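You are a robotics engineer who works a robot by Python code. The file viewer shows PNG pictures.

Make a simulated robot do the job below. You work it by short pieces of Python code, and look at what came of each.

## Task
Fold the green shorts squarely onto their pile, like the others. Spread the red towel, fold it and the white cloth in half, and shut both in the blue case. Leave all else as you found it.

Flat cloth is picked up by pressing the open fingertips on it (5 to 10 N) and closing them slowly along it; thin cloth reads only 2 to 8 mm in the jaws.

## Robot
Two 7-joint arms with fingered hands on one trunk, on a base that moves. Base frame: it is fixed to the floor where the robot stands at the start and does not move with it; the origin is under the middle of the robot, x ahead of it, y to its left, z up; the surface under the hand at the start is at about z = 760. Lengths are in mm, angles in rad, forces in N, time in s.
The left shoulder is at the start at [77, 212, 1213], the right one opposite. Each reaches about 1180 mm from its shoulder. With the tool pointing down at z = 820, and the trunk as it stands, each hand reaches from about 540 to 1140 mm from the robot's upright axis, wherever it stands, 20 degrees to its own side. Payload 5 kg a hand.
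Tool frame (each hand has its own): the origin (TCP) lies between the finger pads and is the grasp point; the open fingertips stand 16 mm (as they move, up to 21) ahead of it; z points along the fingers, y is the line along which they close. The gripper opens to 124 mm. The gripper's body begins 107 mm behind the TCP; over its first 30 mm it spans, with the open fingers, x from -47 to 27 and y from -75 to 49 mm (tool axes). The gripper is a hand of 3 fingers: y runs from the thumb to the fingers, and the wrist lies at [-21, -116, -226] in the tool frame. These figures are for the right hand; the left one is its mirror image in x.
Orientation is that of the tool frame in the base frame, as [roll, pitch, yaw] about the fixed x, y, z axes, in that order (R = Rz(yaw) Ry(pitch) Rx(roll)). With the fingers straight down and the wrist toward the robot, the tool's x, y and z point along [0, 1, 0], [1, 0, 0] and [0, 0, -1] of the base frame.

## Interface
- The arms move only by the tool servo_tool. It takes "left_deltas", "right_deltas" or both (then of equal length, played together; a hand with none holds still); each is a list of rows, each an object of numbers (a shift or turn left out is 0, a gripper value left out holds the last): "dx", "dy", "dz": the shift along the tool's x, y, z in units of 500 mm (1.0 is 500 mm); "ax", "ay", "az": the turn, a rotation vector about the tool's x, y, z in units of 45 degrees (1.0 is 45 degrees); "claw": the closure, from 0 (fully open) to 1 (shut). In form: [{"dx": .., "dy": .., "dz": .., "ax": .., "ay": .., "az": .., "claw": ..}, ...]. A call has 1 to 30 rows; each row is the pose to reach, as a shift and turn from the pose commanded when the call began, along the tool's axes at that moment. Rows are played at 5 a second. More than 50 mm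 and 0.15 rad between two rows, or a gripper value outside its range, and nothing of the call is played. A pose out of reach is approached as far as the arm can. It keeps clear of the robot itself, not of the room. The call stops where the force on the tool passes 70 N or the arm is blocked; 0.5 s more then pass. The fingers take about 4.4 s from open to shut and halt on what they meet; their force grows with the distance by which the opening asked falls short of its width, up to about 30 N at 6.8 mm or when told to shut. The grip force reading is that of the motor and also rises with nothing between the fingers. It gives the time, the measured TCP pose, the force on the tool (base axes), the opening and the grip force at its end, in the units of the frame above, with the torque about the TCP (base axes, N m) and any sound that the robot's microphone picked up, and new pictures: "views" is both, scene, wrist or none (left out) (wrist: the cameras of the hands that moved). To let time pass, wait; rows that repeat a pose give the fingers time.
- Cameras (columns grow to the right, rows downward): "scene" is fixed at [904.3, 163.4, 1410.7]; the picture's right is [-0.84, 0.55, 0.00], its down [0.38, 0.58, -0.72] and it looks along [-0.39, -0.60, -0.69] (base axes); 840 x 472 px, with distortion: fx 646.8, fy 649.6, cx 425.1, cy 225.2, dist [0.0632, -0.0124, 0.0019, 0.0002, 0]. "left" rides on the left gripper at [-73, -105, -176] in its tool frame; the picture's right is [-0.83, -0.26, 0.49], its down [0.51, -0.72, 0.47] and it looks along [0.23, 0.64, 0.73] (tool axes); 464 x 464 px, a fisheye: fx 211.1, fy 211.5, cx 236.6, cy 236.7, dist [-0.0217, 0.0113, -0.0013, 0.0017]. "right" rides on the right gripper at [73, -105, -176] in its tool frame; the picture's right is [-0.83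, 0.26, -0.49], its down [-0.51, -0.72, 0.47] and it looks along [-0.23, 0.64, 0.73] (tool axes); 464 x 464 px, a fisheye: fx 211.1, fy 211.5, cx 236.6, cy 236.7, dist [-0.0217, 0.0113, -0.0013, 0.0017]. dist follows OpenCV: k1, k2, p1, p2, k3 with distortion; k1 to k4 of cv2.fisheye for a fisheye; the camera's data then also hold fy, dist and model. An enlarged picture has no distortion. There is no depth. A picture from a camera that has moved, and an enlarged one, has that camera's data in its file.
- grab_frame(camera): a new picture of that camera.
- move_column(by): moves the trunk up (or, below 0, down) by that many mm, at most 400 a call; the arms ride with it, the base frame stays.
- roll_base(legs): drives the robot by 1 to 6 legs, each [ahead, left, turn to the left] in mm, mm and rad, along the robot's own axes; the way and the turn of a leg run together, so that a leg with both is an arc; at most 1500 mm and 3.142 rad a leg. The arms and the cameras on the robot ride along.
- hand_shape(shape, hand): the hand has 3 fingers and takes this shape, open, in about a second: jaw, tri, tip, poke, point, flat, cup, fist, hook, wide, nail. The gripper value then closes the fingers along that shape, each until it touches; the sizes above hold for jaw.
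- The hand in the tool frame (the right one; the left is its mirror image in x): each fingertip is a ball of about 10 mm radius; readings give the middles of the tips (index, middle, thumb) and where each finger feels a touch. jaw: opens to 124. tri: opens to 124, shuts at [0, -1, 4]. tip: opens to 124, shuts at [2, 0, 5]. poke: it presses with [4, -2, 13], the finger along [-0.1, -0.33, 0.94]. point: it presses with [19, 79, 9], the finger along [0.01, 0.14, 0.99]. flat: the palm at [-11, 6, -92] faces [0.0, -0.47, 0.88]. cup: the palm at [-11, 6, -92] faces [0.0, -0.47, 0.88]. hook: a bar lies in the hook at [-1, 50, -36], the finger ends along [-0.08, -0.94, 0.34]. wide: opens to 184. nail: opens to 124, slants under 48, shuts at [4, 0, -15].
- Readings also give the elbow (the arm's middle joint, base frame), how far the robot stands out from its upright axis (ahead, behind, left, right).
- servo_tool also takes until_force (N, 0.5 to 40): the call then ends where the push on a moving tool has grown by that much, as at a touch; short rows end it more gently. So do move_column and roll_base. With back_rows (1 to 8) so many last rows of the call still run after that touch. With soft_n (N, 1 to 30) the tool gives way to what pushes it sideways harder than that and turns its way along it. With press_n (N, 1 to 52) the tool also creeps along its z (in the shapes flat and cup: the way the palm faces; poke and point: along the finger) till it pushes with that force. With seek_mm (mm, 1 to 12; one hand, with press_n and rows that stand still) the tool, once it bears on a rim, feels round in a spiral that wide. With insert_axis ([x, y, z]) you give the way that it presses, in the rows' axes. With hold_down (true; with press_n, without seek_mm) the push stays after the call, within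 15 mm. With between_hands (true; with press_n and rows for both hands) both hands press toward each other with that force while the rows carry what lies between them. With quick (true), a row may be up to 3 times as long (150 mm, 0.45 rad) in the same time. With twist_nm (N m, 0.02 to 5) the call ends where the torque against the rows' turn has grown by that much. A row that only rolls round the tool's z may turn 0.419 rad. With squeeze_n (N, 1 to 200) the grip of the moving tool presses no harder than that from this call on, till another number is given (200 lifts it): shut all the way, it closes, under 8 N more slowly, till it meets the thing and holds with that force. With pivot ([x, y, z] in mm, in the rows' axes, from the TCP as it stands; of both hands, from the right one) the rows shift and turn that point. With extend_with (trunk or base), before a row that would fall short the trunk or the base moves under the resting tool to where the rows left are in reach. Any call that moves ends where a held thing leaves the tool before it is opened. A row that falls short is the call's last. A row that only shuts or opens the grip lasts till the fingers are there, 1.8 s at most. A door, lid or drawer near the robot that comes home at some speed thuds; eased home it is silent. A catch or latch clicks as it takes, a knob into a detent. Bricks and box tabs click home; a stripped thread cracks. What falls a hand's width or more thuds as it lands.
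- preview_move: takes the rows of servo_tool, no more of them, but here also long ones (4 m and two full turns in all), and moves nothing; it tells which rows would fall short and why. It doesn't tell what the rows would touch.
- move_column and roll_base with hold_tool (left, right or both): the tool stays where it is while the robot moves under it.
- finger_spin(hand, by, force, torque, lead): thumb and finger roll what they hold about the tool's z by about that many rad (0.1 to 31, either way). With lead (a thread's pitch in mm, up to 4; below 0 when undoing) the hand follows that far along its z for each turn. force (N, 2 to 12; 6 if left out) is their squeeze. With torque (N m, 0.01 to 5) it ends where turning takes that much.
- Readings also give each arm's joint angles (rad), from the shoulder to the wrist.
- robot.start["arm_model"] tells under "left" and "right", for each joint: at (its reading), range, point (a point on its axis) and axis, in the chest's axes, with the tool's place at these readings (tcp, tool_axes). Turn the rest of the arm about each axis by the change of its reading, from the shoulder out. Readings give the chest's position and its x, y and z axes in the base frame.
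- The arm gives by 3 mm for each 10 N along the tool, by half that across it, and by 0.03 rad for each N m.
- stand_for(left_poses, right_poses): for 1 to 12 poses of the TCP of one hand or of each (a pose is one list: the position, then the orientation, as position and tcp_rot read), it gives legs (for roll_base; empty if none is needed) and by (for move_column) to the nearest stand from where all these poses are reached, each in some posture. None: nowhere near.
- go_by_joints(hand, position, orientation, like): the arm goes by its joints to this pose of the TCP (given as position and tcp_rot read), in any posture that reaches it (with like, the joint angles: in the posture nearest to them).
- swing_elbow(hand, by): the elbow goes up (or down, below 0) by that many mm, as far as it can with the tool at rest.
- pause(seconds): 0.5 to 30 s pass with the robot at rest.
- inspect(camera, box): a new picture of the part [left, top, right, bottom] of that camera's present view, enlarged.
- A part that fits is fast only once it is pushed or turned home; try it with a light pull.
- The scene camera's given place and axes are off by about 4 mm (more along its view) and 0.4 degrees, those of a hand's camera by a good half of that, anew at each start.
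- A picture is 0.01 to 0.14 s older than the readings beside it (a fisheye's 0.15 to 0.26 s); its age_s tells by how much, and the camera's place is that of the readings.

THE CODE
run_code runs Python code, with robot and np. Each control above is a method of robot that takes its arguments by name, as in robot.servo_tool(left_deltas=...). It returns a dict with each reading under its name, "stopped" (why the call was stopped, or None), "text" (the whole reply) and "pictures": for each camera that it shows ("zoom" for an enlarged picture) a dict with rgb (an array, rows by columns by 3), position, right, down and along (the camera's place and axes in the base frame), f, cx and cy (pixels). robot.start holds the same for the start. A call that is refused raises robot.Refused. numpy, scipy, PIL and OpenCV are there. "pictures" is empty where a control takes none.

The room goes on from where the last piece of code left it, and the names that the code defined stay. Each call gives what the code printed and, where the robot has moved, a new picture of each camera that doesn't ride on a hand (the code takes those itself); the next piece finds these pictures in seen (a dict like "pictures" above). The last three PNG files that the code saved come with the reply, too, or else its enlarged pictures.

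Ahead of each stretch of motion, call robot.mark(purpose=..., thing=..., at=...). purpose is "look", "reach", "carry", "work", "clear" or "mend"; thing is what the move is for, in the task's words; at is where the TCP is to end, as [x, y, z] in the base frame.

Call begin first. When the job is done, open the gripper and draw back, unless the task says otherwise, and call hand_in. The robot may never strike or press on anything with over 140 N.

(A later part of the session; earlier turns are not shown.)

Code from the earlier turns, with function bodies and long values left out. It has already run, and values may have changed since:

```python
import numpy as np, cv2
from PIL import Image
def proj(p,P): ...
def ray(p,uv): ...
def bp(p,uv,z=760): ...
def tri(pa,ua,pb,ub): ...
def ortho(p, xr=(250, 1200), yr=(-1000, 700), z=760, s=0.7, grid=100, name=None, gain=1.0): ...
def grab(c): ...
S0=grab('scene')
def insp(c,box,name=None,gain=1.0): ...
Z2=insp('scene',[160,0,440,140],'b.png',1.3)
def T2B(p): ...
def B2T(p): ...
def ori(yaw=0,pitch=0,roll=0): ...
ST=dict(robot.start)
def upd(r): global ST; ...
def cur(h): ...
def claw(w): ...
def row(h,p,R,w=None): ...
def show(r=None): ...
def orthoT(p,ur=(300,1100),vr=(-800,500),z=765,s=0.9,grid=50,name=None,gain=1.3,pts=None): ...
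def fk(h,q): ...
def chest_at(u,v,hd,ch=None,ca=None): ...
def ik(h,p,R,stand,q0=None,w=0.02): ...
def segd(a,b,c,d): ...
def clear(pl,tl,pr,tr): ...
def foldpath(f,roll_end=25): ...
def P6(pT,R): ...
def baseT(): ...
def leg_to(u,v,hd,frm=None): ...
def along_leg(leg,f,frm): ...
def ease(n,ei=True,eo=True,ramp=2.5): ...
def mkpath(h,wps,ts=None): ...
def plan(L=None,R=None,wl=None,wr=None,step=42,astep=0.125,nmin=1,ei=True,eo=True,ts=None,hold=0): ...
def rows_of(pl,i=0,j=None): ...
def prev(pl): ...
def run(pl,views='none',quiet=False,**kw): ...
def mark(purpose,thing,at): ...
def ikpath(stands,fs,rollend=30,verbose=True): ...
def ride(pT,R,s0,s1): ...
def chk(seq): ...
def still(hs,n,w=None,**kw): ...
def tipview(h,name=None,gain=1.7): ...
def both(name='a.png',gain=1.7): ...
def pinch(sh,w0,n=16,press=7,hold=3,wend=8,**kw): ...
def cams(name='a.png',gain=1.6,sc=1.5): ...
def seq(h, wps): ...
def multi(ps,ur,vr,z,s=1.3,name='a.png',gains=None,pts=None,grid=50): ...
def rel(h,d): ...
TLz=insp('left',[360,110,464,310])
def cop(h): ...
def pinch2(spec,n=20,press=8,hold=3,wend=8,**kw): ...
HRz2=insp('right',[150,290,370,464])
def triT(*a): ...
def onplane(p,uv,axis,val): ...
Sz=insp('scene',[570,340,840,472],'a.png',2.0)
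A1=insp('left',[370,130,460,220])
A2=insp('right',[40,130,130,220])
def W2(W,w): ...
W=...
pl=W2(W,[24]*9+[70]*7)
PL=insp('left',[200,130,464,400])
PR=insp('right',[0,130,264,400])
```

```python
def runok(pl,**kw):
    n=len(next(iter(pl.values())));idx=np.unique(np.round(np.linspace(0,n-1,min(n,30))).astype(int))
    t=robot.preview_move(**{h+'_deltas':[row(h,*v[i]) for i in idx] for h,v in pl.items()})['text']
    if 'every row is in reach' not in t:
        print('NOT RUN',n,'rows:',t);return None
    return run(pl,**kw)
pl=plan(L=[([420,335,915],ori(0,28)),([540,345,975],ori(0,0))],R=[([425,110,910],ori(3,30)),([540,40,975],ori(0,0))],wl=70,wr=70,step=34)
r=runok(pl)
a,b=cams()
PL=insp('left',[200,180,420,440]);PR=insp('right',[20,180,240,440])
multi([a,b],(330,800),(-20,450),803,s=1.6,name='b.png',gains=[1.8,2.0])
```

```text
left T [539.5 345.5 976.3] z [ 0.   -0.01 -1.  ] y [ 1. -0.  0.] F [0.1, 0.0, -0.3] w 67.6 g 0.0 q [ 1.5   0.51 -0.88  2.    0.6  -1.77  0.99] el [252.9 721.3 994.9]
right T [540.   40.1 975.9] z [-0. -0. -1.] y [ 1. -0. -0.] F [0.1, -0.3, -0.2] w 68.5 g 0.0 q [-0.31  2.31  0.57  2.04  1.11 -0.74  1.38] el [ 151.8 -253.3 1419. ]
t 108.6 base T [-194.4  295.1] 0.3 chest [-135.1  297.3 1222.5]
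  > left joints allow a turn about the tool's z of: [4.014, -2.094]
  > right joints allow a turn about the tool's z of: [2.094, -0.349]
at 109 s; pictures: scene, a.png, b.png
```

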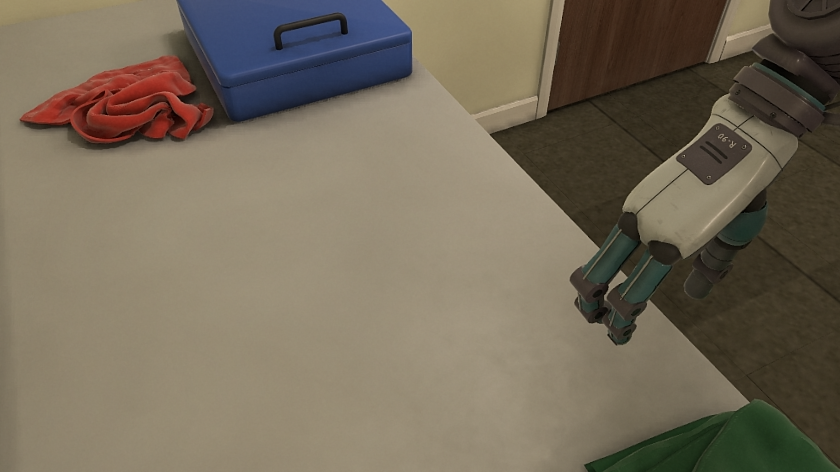

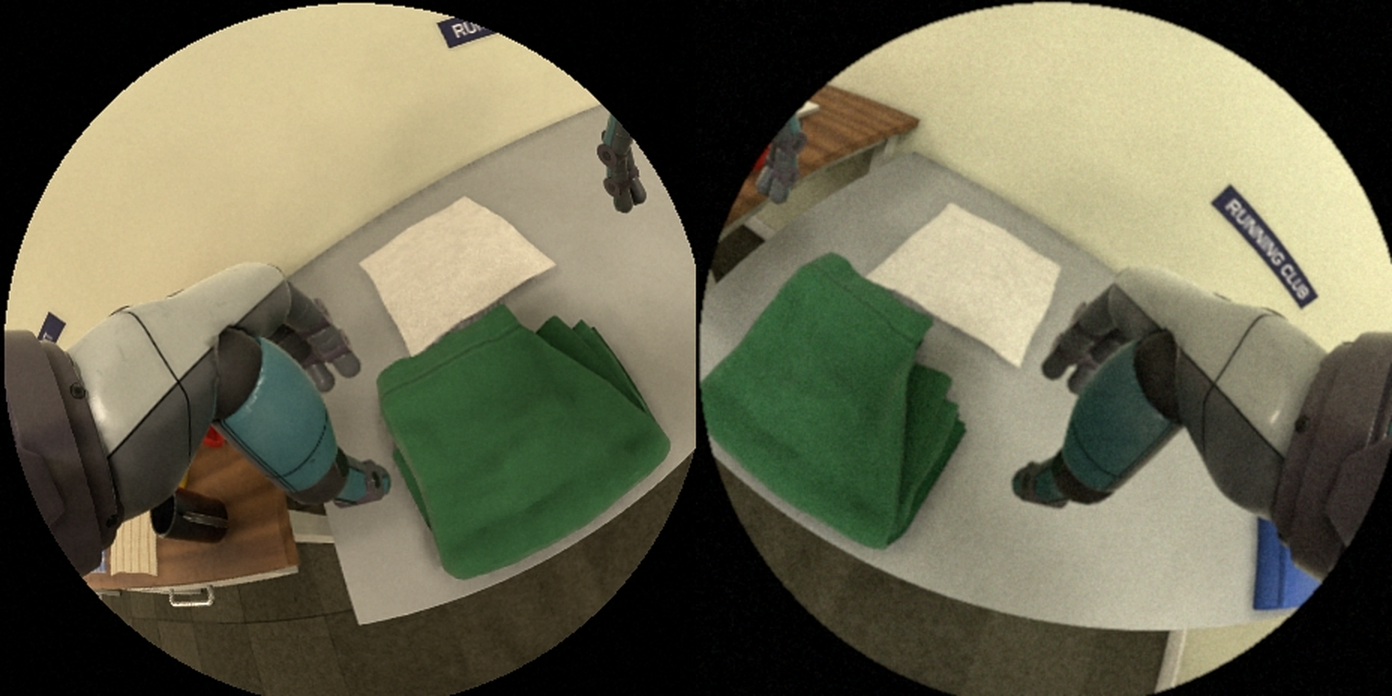

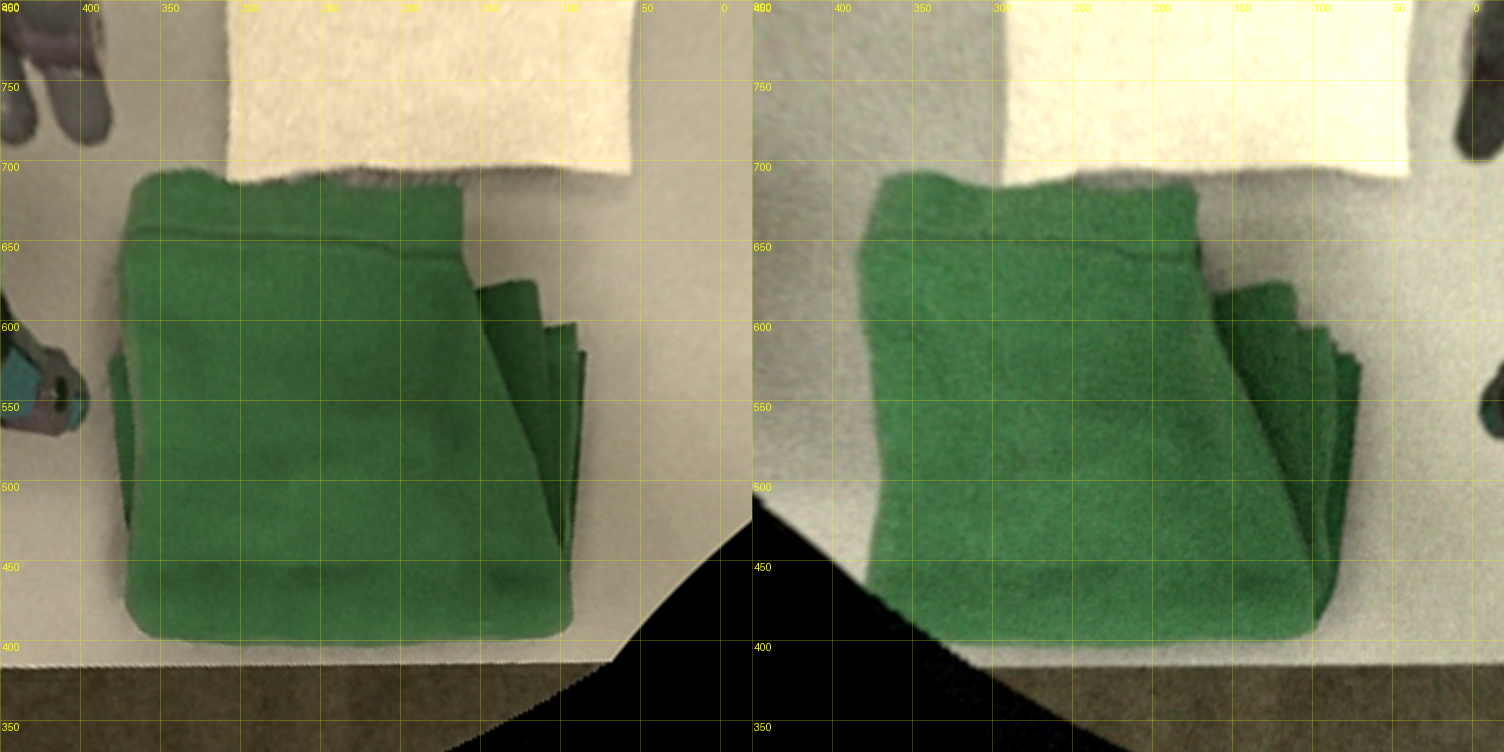

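```python
A=insp('right',[100,190,200,370],'a.png',2.3)
WL=insp('left',[225,120,385,250]);WR=insp('right',[100,125,255,255])
multi([WL,WR],(660,1060),(-20,380),763,s=1.8,name='b.png',gains=[1.2,1.3])
HL3=a;HR3=b
Sz=insp('scene',[0,30,240,165],'c.png',1.3)
```

```text
at 109 s; pictures: a.png, b.png, c.png
```

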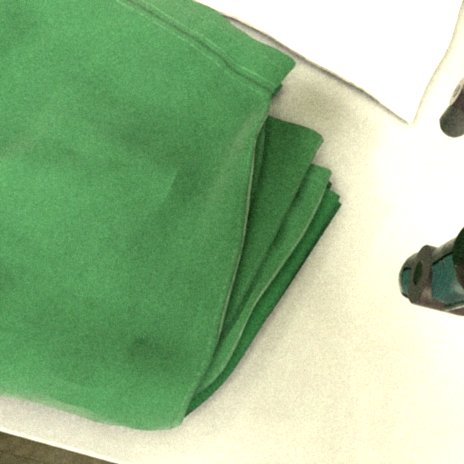

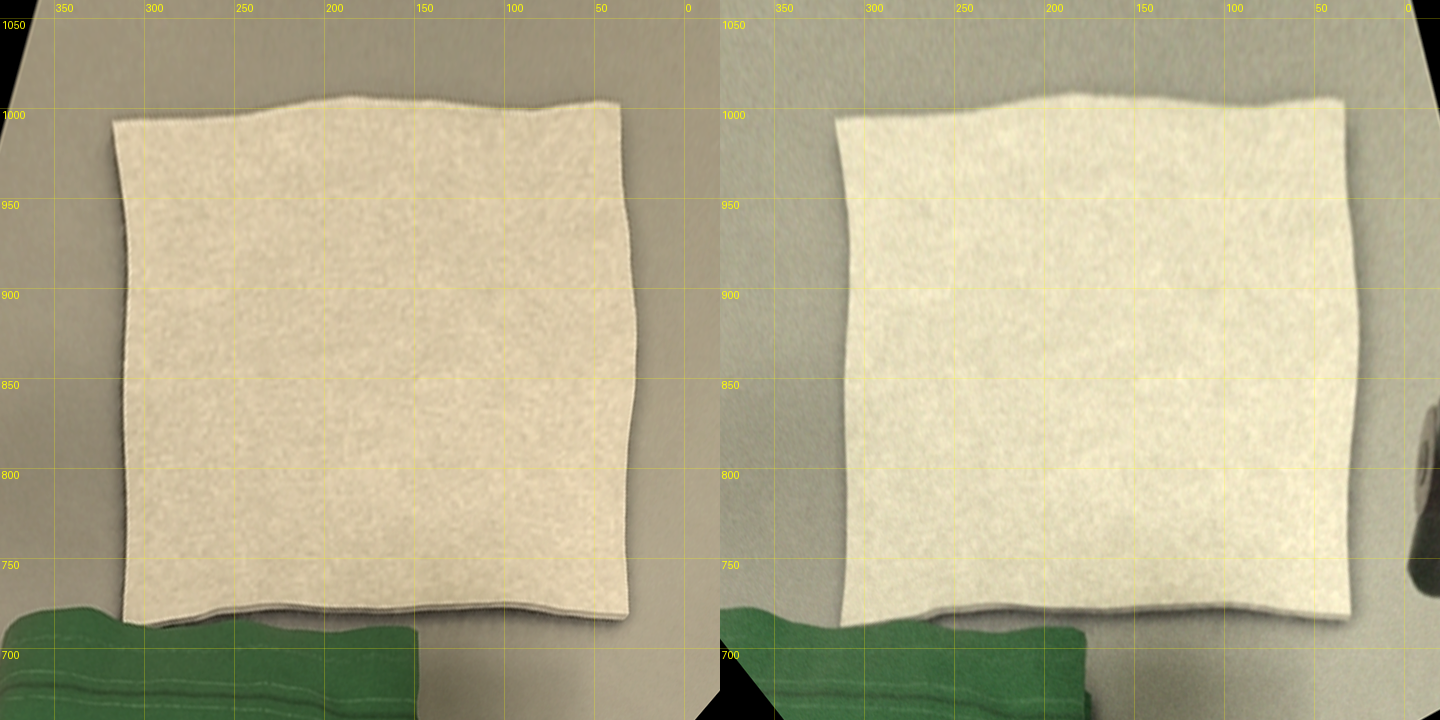

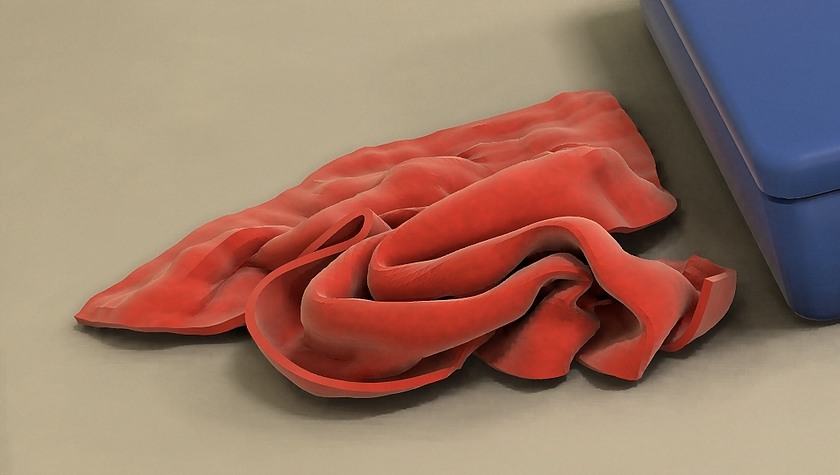

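```python
multi([Sz,TLz,HRz2],(740,1120),(-1050,-660),772,s=1.5,name='a.png',gains=[1.3,1.5,1.8])
Image.fromarray(np.clip(TLz['rgb']*1.5,0,255).astype(np.uint8)).resize((928,928),Image.LANCZOS).save('b.png')
insp('scene',[60,60,220,150],'c.png',1.4)
```

```text
at 109 s; pictures: a.png, b.png, c.png
```

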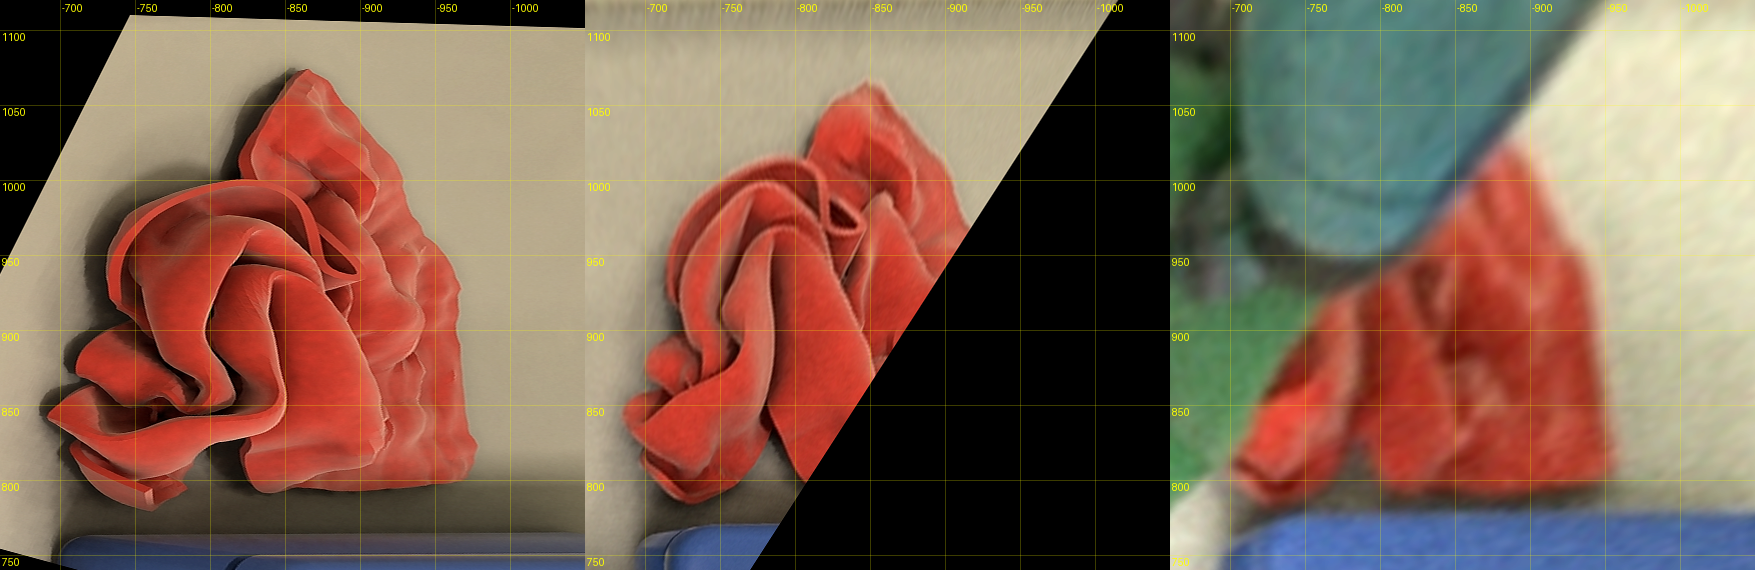

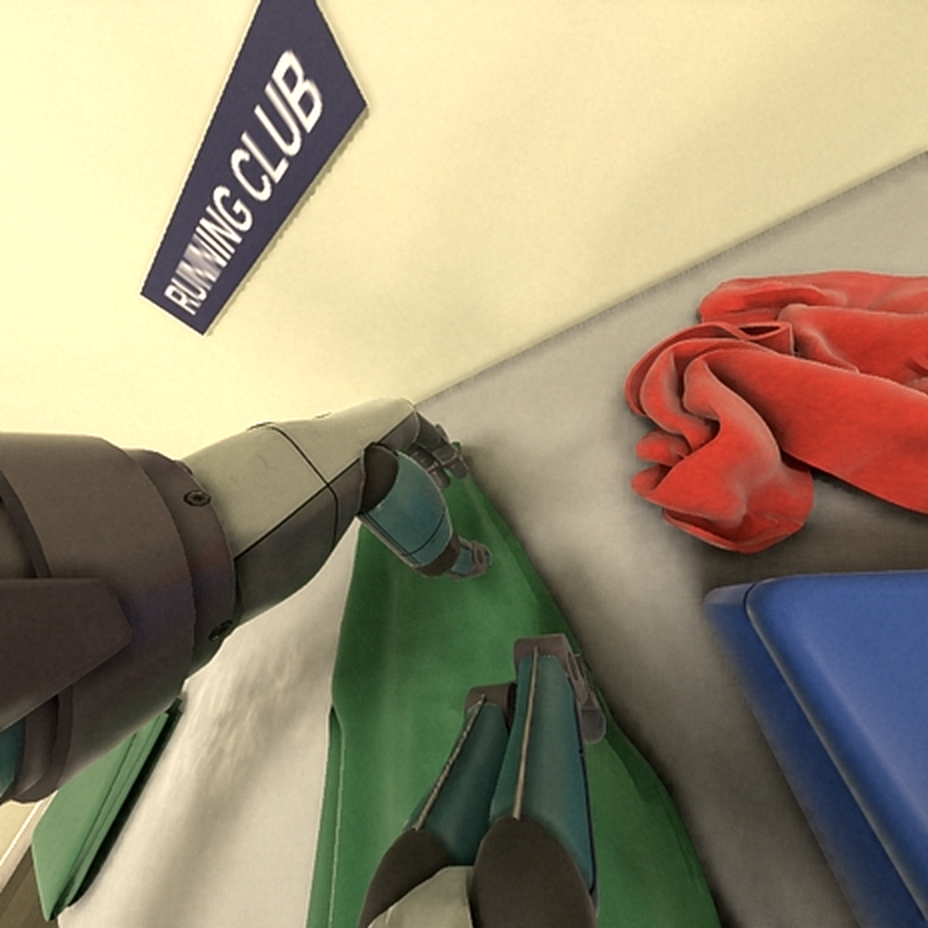

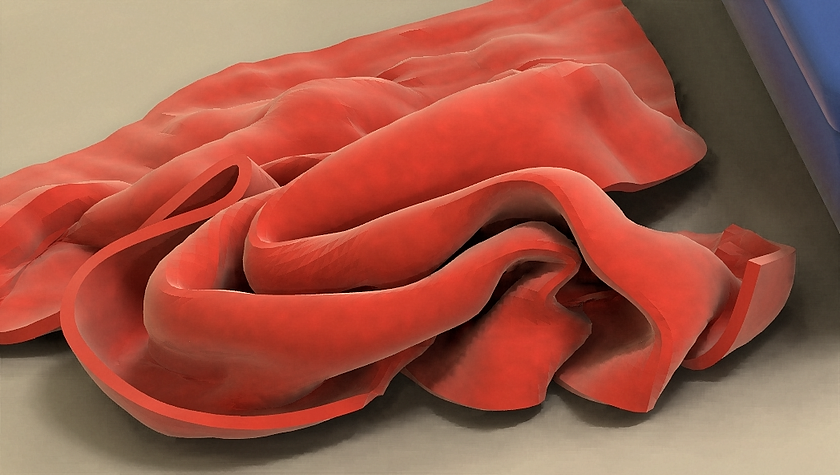

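```python
for st in[(60,-400,-35),(70,-420,-28),(70,-480,-20),(80,-350,-25),(80,-550,-15)]:
    print(st)
    chk([(st,([820,-938,880],ori(-68)),([1030,-850,880],ori(-85))),(st,([820,-938,780],ori(-68)),([1035,-853,778],ori(-85))),
         (st,([790,-860,1050],ori(-50,20)),([960,-720,1050],ori(-70,20))),(st,([720,-780,1270],ori(-20,45)),([840,-540,1270],ori(-55,45)))])
print('spread')
for st in[(-80,-300,0),(-40,-260,0),(-100,-330,5)]:
    print(st)
    chk([(st,([540,-460,1270],ori(10,45)),([540,-200,1270],ori(-25,45))),(st,([750,-460,1030],ori(15,20)),([750,-200,1030],ori(-35,20))),(st,([980,-460,785],ori(19,0)),([980,-200,785],ori(-45,0)))])
```

```text
(60, -400, -35)
   [ 820 -938  880] [1030 -850  880] [-1.12  2.54  1.44  1.64  0.83 -1.23  1.75] 99.4 [ 1.89  0.13 -0.57  0.18  1.13 -1.15 -1.03] 2.6 227
   [ 820 -938  780] [1035 -853  778] [-1.12  2.54  1.28  1.62  0.8  -1.08  1.86] 119.8 [ 1.79  0.12 -0.55  0.16  1.15 -1.01 -1.11] 17.1 231
   [ 790 -860 1050] [ 960 -720 1050] [-1.06  2.54  1.57  1.9   0.57 -1.38  1.6 ] 67.9 [ 1.39  0.52 -0.26  1.5   1.02 -1.29 -0.3 ] 0.0 220
   [ 720 -780 1270] [ 840 -540 1270] [-0.82  2.54  1.62  2.12  0.43 -1.28  1.47] 0.0 [ 1.2   0.6   0.22  2.16  0.94 -1.4   0.06] 0.0 268
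(70, -420, -28)
   [ 820 -938  880] [1030 -850  880] [-1.12  2.54  1.44  1.59  0.87 -1.39  1.78] 46.5 [ 1.9   0.02 -0.71  0.17  1.25 -1.13 -1.04] 6.7 227
   [ 820 -938  780] [1035 -853  778] [-1.12  2.54  1.26  1.57  0.84 -1.21  1.9 ] 64.5 [ 1.8   0.01 -0.7   0.16  1.26 -1.   -1.11] 21.4 231
   [ 790 -860 1050] [ 960 -720 1050] [-1.05  2.54  1.57  1.89  0.59 -1.59  1.63] 24.5 [ 1.47  0.49 -0.46  1.47  1.1  -1.21 -0.27] 0.0 220
   [ 720 -780 1270] [ 840 -540 1270] [-0.85  2.41  1.67  2.22  0.43 -1.39  1.45] 0.0 [ 1.25  0.63  0.04  2.15  0.98 -1.28  0.13] 0.0 268
(70, -480, -20)
   [ 820 -938  880] [1030 -850  880] [-1.12  2.54  1.43  1.58  0.9  -1.56  1.88] 7.6 [ 1.9  -0.07 -0.78  0.16  1.31 -1.15 -1.08] 7.7 227
   [ 820 -938  780] [1035 -853  778] [-1.12  2.54  1.23  1.57  0.88 -1.36  2.  ] 24.4 [ 1.8  -0.07 -0.78  0.16  1.32 -1.02 -1.16] 22.2 231
   [ 790 -860 1050] [ 960 -720 1050] [-0.98  2.54  1.49  1.93  0.66 -1.77  1.77] 0.1 [ 1.52  0.45 -0.55  1.44  1.18 -1.19 -0.32] 0.0 220
   [ 720 -780 1270] [ 840 -540 1270] [-0.75  2.37  1.59  2.31  0.46 -1.55  1.54] 0.0 [ 1.3   0.64 -0.06  2.1   1.09 -1.21  0.09] 0.0 268
(80, -350, -25)
   [ 820 -938  880] [1030 -850  880] [-1.12  2.54  1.44  1.42  0.89 -1.42  1.68] 5.1 [ 1.91 -0.1  -0.9   0.16  1.38 -1.01 -0.97] 31.6 227
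   [ 820 -938  780] [1035 -853  778] [-1.12  2.54  1.23  1.41  0.89 -1.21  1.81] 22.7 [ 1.81 -0.1  -0.91  0.16  1.4  -0.89 -1.04] 47.3 231
   [ 790 -860 1050] [ 960 -720 1050] [-0.8   2.48  1.25  1.84  0.73 -1.45  1.74] 0.0 [ 1.63  0.43 -0.74  1.36  1.15 -1.05 -0.18] 0.0 220
   [ 720 -780 1270] [ 840 -540 1270] [-0.59  2.21  1.36  2.24  0.47 -1.18  1.55] 0.0 [ 1.4   0.66 -0.29  2.11  0.87 -1.14  0.31] 0.0 268
(80, -550, -15)
   [ 820 -938  880] [1030 -850  880] [-1.    2.54  1.25  1.68  1.01 -1.58  2.07] 0.1 [ 1.79 -0.05 -0.59  0.41  1.09 -1.27 -1.02] 0.2 226
   [ 820 -938  780] [1035 -853  778] [-1.12  2.54  1.22  1.64  0.9  -1.47  2.12] 9.9 [ 1.78 -0.11 -0.56  0.16  1.11 -1.1  -1.22] 9.8 229
   [ 790 -860 1050] [ 960 -720 1050] [-0.97  2.54  1.48  2.01  0.69 -1.9   1.87] 0.1 [ 1.42  0.28 -0.3   1.48  1.06 -1.4  -0.46] 0.0 220
   [ 720 -780 1270] [ 840 -540 1270] [-0.7   2.42  1.57  2.37  0.5  -1.73  1.62] 0.0 [ 1.3   0.39  0.13  2.08  1.09 -1.46 -0.1 ] 0.0 268
spread
(-80, -300, 0)
   [ 540 -460 1270] [ 540 -200 1270] [ 0.08  2.09  0.77  2.48  0.59 -0.95  1.69] 21.5 [ 1.5   0.82 -0.45  2.48  0.73 -1.33  0.78] 5.2 260
   [ 750 -460 1030] [ 750 -200 1030] [-0.43  2.4   0.71  1.94  0.61 -0.56  1.63] 0.0 [ 1.42  0.67 -0.68  1.85  0.94 -1.11  0.21] 0.0 260
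   [ 980 -460  785] [ 980 -200  785] [-1.12  2.54  1.23  1.17  1.33 -0.46  0.48] 86.5 [ 1.79  0.02 -0.47  0.16  0.96 -0.95 -0.92] 9.9 260
(-40, -260, 0)
   [ 540 -460 1270] [ 540 -200 1270] [ 0.34  1.97  0.57  2.48  0.77 -0.81  1.49] 41.2 [ 1.65  0.75 -0.56  2.48  0.76 -1.45  0.85] 29.5 260
   [ 750 -460 1030] [ 750 -200 1030] [-0.36  2.29  0.65  2.04  0.58 -0.56  1.6 ] 0.0 [ 1.45  0.69 -0.78  1.96  0.87 -1.12  0.37] 0.0 260
   [ 980 -460  785] [ 980 -200  785] [-1.12  2.54  1.21  1.14  1.43 -0.49  0.38] 45.3 [ 1.65  0.14 -0.78  0.59  1.1  -1.01 -0.61] 0.1 260
(-100, -330, 5)
   [ 540 -460 1270] [ 540 -200 1270] [ 0.11  2.09  0.74  2.48  0.6  -1.03  1.71] 20.6 [ 1.5   0.76 -0.48  2.41  0.74 -1.25  0.7 ] 0.0 260
   [ 750 -460 1030] [ 750 -200 1030] [-0.41  2.36  0.67  1.94  0.62 -0.59  1.64] 0.0 [ 1.47  0.57 -0.71  1.73  0.99 -1.1   0.1 ] 0.0 260
   [ 980 -460  785] [ 980 -200  785] [-1.12  2.54  1.21  1.09  1.4  -0.47  0.45] 69.0 [ 1.79 -0.05 -0.41  0.16  0.9  -0.91 -0.96] 34.6 260
at 109 s; pictures: none, as the robot has not moved
```

```python
print('knees (base at u=-11)',onplane(S0,[(556,185)],1,-429-95),onplane(S0,[(617,245)],1,-429+95),'hip',onplane(S0,[(740,45)],1,-429),onplane(S0,[(660,70)],1,-429-95))
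QN=[1.5,0.8,-1.2,1.9,0.5,-1.4,1.3]
def chk(seq,qr=None,ql=None):
    qn=ST['right_joint angles'] if qr is None else qr;qf=ST['left_joint angles'] if ql is None else ql
    for st,(n,Rn),(fa,Rf) in seq:
        qn,en,an,pn=ik('right',T2B(n),Rn,st,qn);qf,ef,af,pf=ik('left',T2B(fa),Rf,st,qf)
        print('  ',np.round(n),np.round(fa),np.round(qn,2),en,np.round(qf,2),ef,int(clear(pn,np.array(n),pf,np.array(fa))),'elR',np.round(pn[3]))
for st in[(95,-500,-22),(100,-560,-18)]:
    print(st)
    chk([(st,([820,-938,880],ori(-68)),([1030,-850,880],ori(-70))),(st,([820,-938,780],ori(-68)),([1035,-853,778],ori(-70))),
         (st,([790,-860,1050],ori(-50,20)),([960,-720,1050],ori(-60,20))),(st,([720,-780,1270],ori(-20,45)),([840,-540,1270],ori(-45,45)))],qr=QN)
print('spread')
for st in[(-60,-300,0),(-20,-300,0)]:
    chk([(st,([600,-460,1270],ori(10,30)),([600,-200,1270],ori(-20,30))),(st,([780,-460,1030],ori(15,20)),([780,-200,1030],ori(-25,20))),(st,([980,-460,785],ori(19,0)),([980,-200,785],ori(-30,0)))],qr=QN)
b=baseT()
q,e,_,pts=ik('right',T2B([450,-190,976]),ori(-15),b,[1.1,1.15,-0.8,2.0,0.8,-1.1,1.3]);print(np.round(q,2),e,pts[3])
q0=np.array(ST['right_joint angles']);c,A=chest_at(*b)
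for f in np.linspace(0,1,6): p,_,pp=fk('right',q0+(q-q0)*f);print(B2T(A@p+c),B2T(A@pp[3]+c))
```

```text
knees (base at u=-11) [[ 184.  -524.   549.8]] [[ 179.9 -334.   546.4]] hip [[ -87.3 -429.   838.6]] [[ -18.5 -524.   759.1]]
(95, -500, -22)
   [ 820 -938  880] [1030 -850  880] [ 1.62  0.5  -1.14  1.62  0.51 -1.86  1.63] 0.0 [ 1.66  0.17 -0.73  0.84  1.02 -1.19 -0.47] 0.1 227 elR [  380. -1060.  1032.]
   [ 820 -938  780] [1035 -853  778] [ 1.52  0.49 -1.2   1.54  0.44 -1.73  1.67] 0.0 [ 1.61  0.11 -0.73  0.66  1.03 -1.05 -0.61] 0.0 231 elR [  366. -1047.   993.]
   [ 790 -860 1050] [ 960 -720 1050] [ 1.81  0.52 -1.24  1.98  0.38 -1.98  1.51] 0.0 [ 1.4   0.48 -0.44  1.66  0.96 -1.25 -0.08] 0.0 220 elR [  398. -1076.  1111.]
   [ 720 -780 1270] [ 840 -540 1270] [ 2.02  0.65 -1.14  2.35  0.35 -1.74  1.28] 0.0 [ 1.23  0.62  0.04  2.26  0.87 -1.36  0.24] 0.0 268 elR [  362. -1118.  1205.]
(100, -560, -18)
   [ 820 -938  880] [1030 -850  880] [ 1.59  0.52 -1.13  1.71  0.51 -1.96  1.71] 0.0 [ 1.62  0.19 -0.74  0.93  1.04 -1.23 -0.48] 0.0 227 elR [  412. -1104.  1022.]
   [ 820 -938  780] [1035 -853  778] [ 1.49  0.51 -1.19  1.63  0.43 -1.82  1.76] 0.0 [ 1.56  0.14 -0.74  0.77  1.05 -1.09 -0.61] 0.0 231 elR [  395. -1093.   983.]
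   [ 790 -860 1050] [ 960 -720 1050] [ 2.07  0.54 -1.54  2.03  0.62 -1.98  1.82] 0.0 [ 1.39  0.5  -0.45  1.68  1.03 -1.25 -0.13] 0.0 220 elR [  448. -1124.  1210.]
   [ 720 -780 1270] [ 840 -540 1270] [ 2.34  0.64 -1.45  2.39  0.48 -1.8   1.57] 0.0 [ 1.21  0.65  0.08  2.24  0.99 -1.33  0.18] 0.0 268 elR [  399. -1151.  1321.]
spread
   [ 600 -460 1270] [ 600 -200 1270] [ 1.94  0.99 -0.86  2.35  0.89 -1.49  1.01] 0.0 [ 1.68  0.7  -0.54  2.32  0.84 -1.62  0.75] 0.0 260 elR [ 303. -896. 1195.]
   [ 780 -460 1030] [ 780 -200 1030] [ 1.67  0.87 -1.06  1.91  0.72 -1.06  0.78] 0.0 [ 1.43  0.65 -0.71  1.87  0.75 -1.17  0.43] 0.0 260 elR [ 328. -858. 1096.]
   [ 980 -460  785] [ 980 -200  785] [ 1.67  0.32 -1.05  0.74  1.04 -0.88 -0.  ] 0.1 [ 1.63  0.17 -0.75  0.63  0.92 -0.96 -0.32] 0.1 260 elR [ 451. -632. 1047.]
   [ 600 -460 1270] [ 600 -200 1270] [ 1.95  1.02 -0.83  2.43  0.93 -1.53  1.06] 0.0 [ 1.68  0.71 -0.51  2.4   0.87 -1.69  0.81] 0.0 260 elR [ 331. -905. 1201.]
   [ 780 -460 1030] [ 780 -200 1030] [ 1.64  0.92 -1.05  2.03  0.71 -1.1   0.84] 0.0 [ 1.39  0.69 -0.7   1.99  0.73 -1.21  0.48] 0.0 260 elR [ 349. -874. 1097.]
   [ 980 -460  785] [ 980 -200  785] [ 1.63  0.44 -1.11  0.98  1.   -0.91  0.16] 0.0 [ 1.54  0.28 -0.8   0.91  0.9  -1.02 -0.16] 0.0 260 elR [ 468. -685. 1035.]
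[ 1.21  1.5  -0.69  2.1   1.03 -1.19  0.93] 0.0 [ -56.9 -391.5 1188.7]
[541.   38.2 977.1] [ 152.7 -255.4 1419.8]
[ 523.9 -120.6 1034.9] [  49.6 -310.  1431.2]
[ 479.  -226.3 1052. ] [ -37.3 -352.3 1396.5]
[ 441.7 -269.1 1031.5] [ -88.8 -380.6 1330. ]
[ 432.4 -252.4  997.3] [ -94.9 -393.7 1252.8]
[ 450.  -190.1  976. ] [ -56.9 -391.5 1188.7]
at 109 s; pictures: none, as the robot has not moved
```

```python
mark('reach','red towel',[820,-938,780])
tgt=P6([470,-150,976],ori(-20))
q,e,_,pts=ik('right',T2B([470,-150,976]),ori(-20),baseT(),[1.45,1.2,-1.0,2.05,0.85,-1.3,1.1]);print(np.round(q,2),e)
try:
    r=upd(robot.go_by_joints(hand='right',position=tgt[:3],orientation=tgt[3:],like=[float(x) for x in q]));show(r)
except robot.Refused as ex: print('refused',ex)
```

```text
[ 1.49  1.4  -0.95  2.11  0.94 -1.33  1.08] 0.0
left T [539.2 345.4 975.7] z [ 0. -0. -1.] y [ 1. -0.  0.] F [-0.1, -0.3, 0.2] w 67.6 g 0.0 q [ 1.51  0.52 -0.9   2.    0.61 -1.77  1.  ] el [253.9 723.5 998.9]
right T [ 470.  -150.3  976.1] z [-0. -0. -1.] y [ 0.94 -0.34 -0.  ] F [-0.2, -0.1, 0.0] w 68.5 g 0.0 q [ 1.44  1.39 -0.89  2.11  0.94 -1.34  1.07] el [ -10.1 -379.6 1163.1]
t 114.8 base T [-194.3  295.1] 0.2 chest [-135.   297.4 1222.5]
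at 115 s; pictures: scene
```

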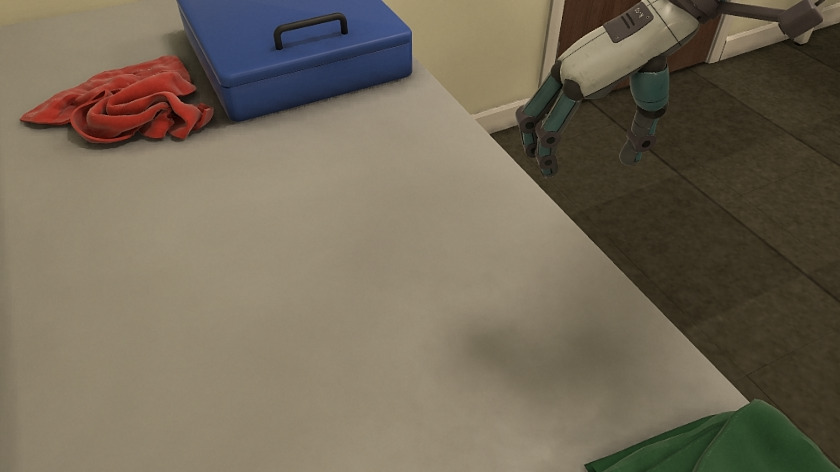

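```python
lg=leg_to(95,-475,-22);print(lg)
r=upd(robot.roll_base(legs=[lg]));show(r)
a,b=cams()
TL=insp('left',[230,120,440,330]);TR=insp('right',[20,100,230,330])
multi([TL,TR],(740,1140),(-1050,-660),772,s=1.8,name='b.png',gains=[1.5,1.8])
```

```text
[432.41780344874866, -705.8979167417646, -0.3874188368183839]
left T [ 797.6 -703.9  975.8] z [ 0. -0. -1.] y [ 0.92 -0.38  0.  ] F [-0.2, -0.3, 0.1] w 67.6 g 0.1 q [ 1.51  0.52 -0.9   2.    0.61 -1.77  1.  ] el [ 677.3 -244.9  998.9]
right T [  545.1 -1136.1   975.8] z [-0.  0. -1.] y [ 0.74 -0.67 -0.  ] F [-0.2, -0.3, -0.1] w 68.5 g 0.1 q [ 1.44  1.39 -0.89  2.11  0.94 -1.34  1.07] el [   14.2 -1164.9  1163.1]
t 121.8 base T [  96.8 -473. ] -22.3 chest [ 155.5 -492.5 1222.2]
at 122 s; pictures: scene, a.png, b.png
```

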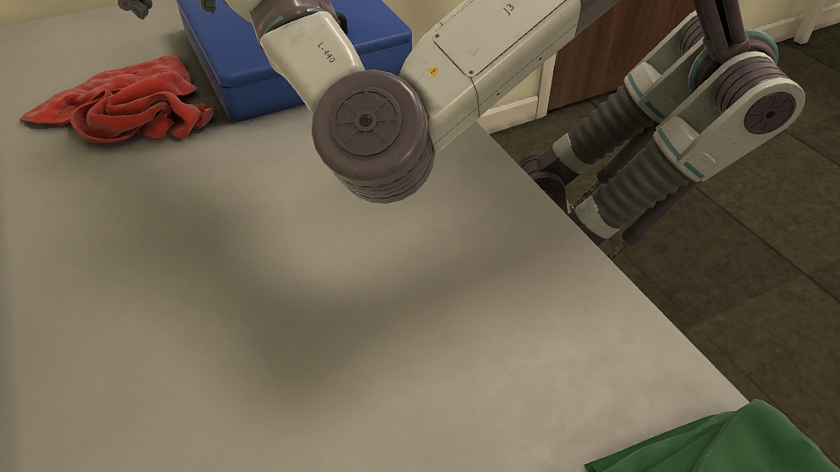

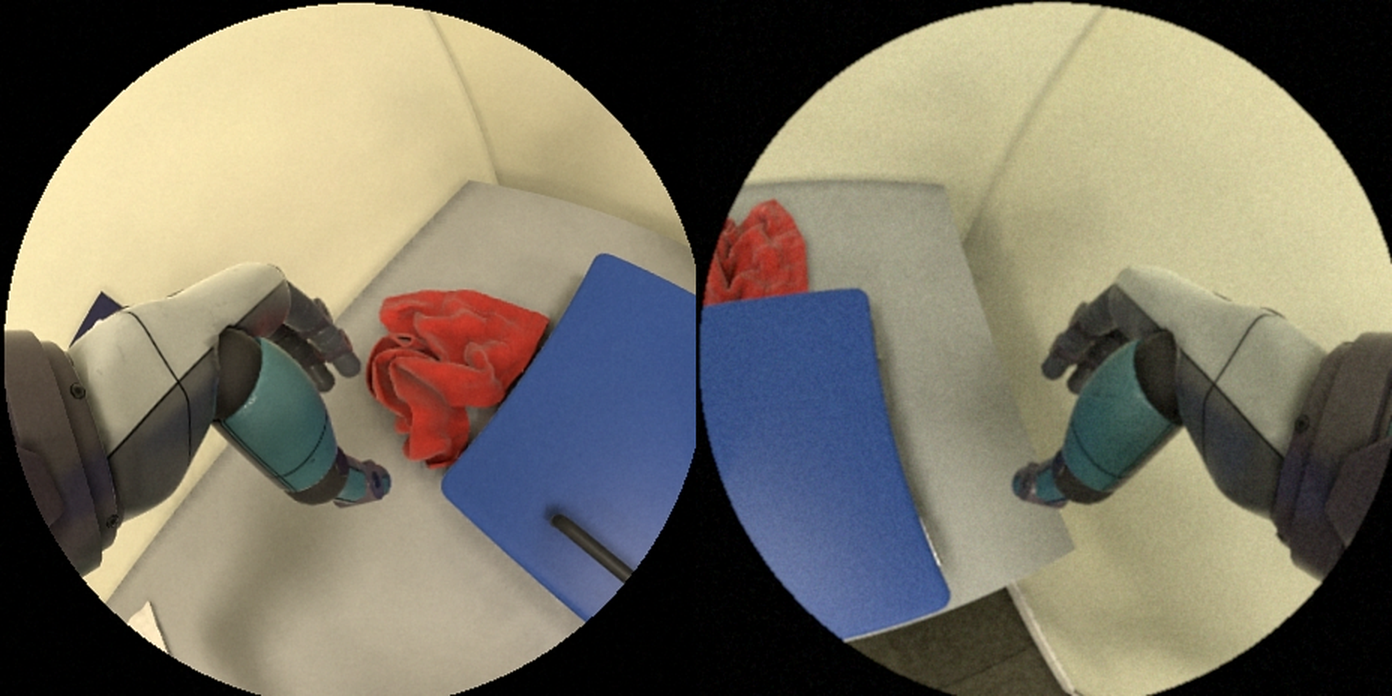

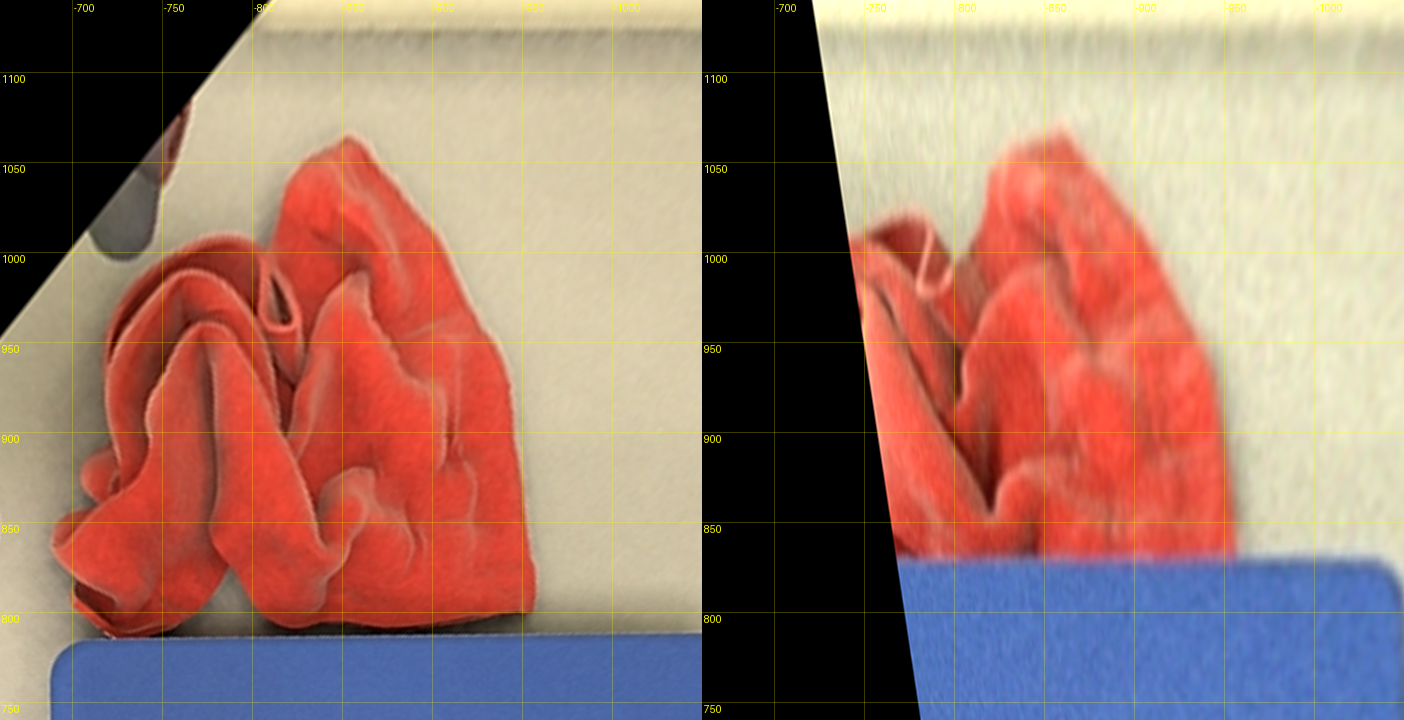

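```python
CL=insp('left',[280,150,464,430]);CR=insp('right',[0,180,200,440]);HL4=a;HR4=b
Sc=insp('scene',[160,0,440,140])
multi([CL,CR,Z2],(380,820),(-1120,-660),846,s=1.3,name='a.png',gains=[1.5,1.8,1.4])
insp('right',[100,210,190,420],'b.png',2.0)
insp('left',[240,180,380,320],'c.png',1.5)
```

```text
at 122 s; pictures: a.png, b.png, c.png
```

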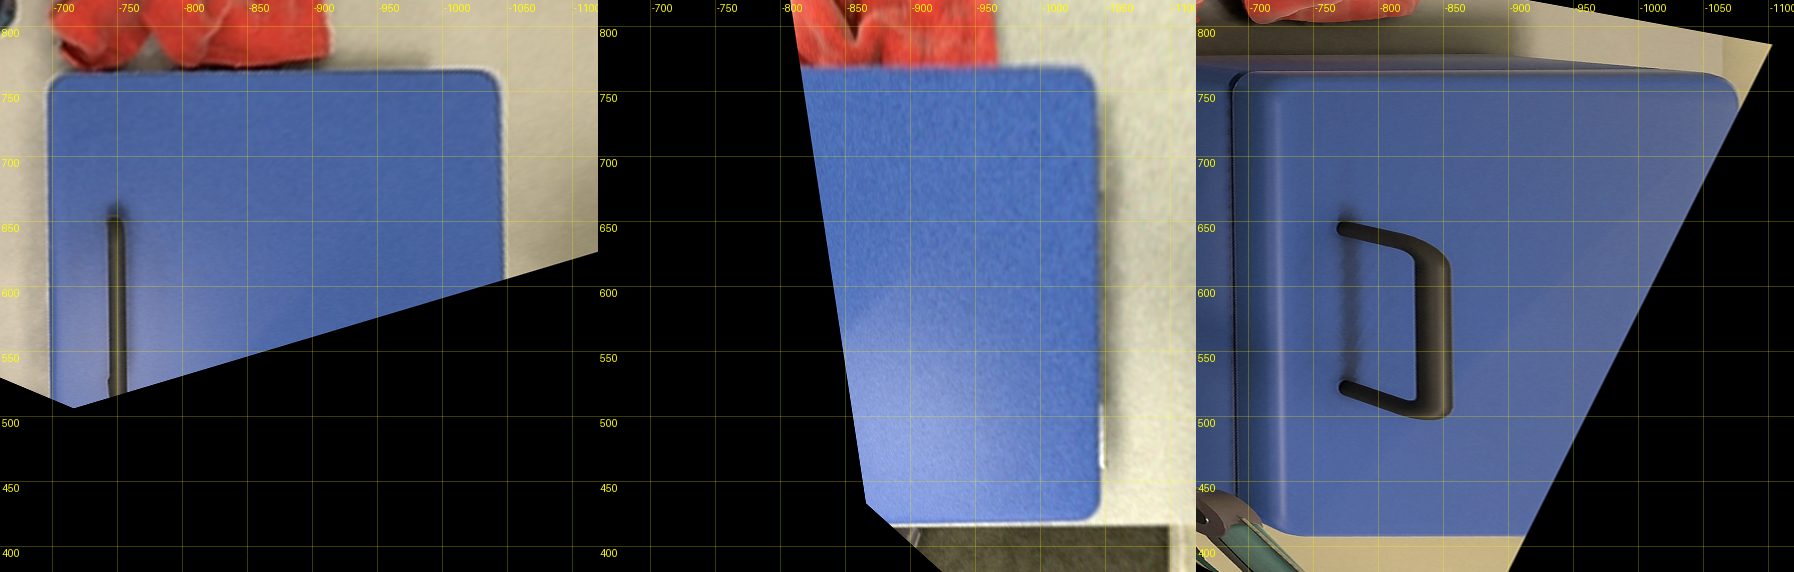

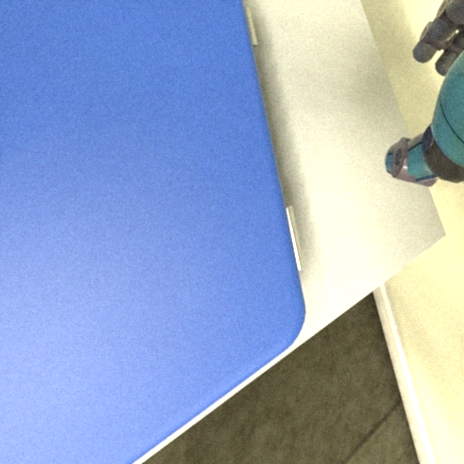

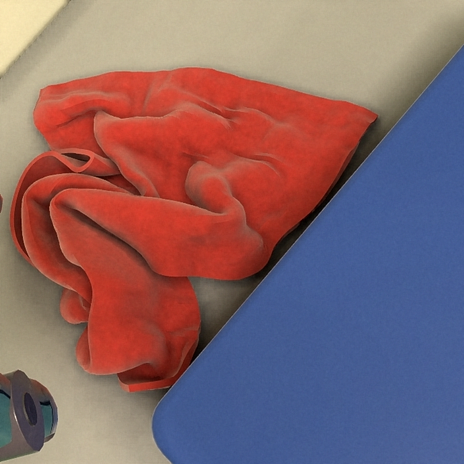

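```python
pl=plan(L=[([975,-815,910],ori(-62)),([1032,-851,865],ori(-75)),([1035,-852,815],ori(-75))],R=[([755,-978,925],ori(-60)),([820,-934,885],ori(-68)),([825,-930,815],ori(-68))],wl=56,wr=54,step=36,ts=[.58,.81,1])
r=runok(pl)
a,b=both()
_=cams('b.png')
```

```text
left T [1034.6 -851.4  815.5] z [-0. -0. -1.] y [ 0.26 -0.97  0.  ] F [-0.1, 0.2, 0.1] w 56.5 g 0.2 q [ 1.71  0.09 -0.85  0.57  1.2  -1.06 -0.68] el [ 677.4 -460.3 1060.1]
right T [ 825.6 -929.9  814.6] z [-0. -0. -1.] y [ 0.37 -0.93  0.  ] F [-0.4, -0.1, 0.1] w 54.2 g 0.1 q [ 1.54  0.51 -1.14  1.56  0.44 -1.76  1.61] el [  367.5 -1025.8  1000.9]
t 125.7 base T [  96.8 -473. ] -22.3 chest [ 155.5 -491.7 1222.6]
  > left joints allow a turn about the tool's z of: [0.175, -1.222]
  > right joints allow a turn about the tool's z of: [1.571, -4.189]
at 126 s; pictures: scene, a.png, b.png
```

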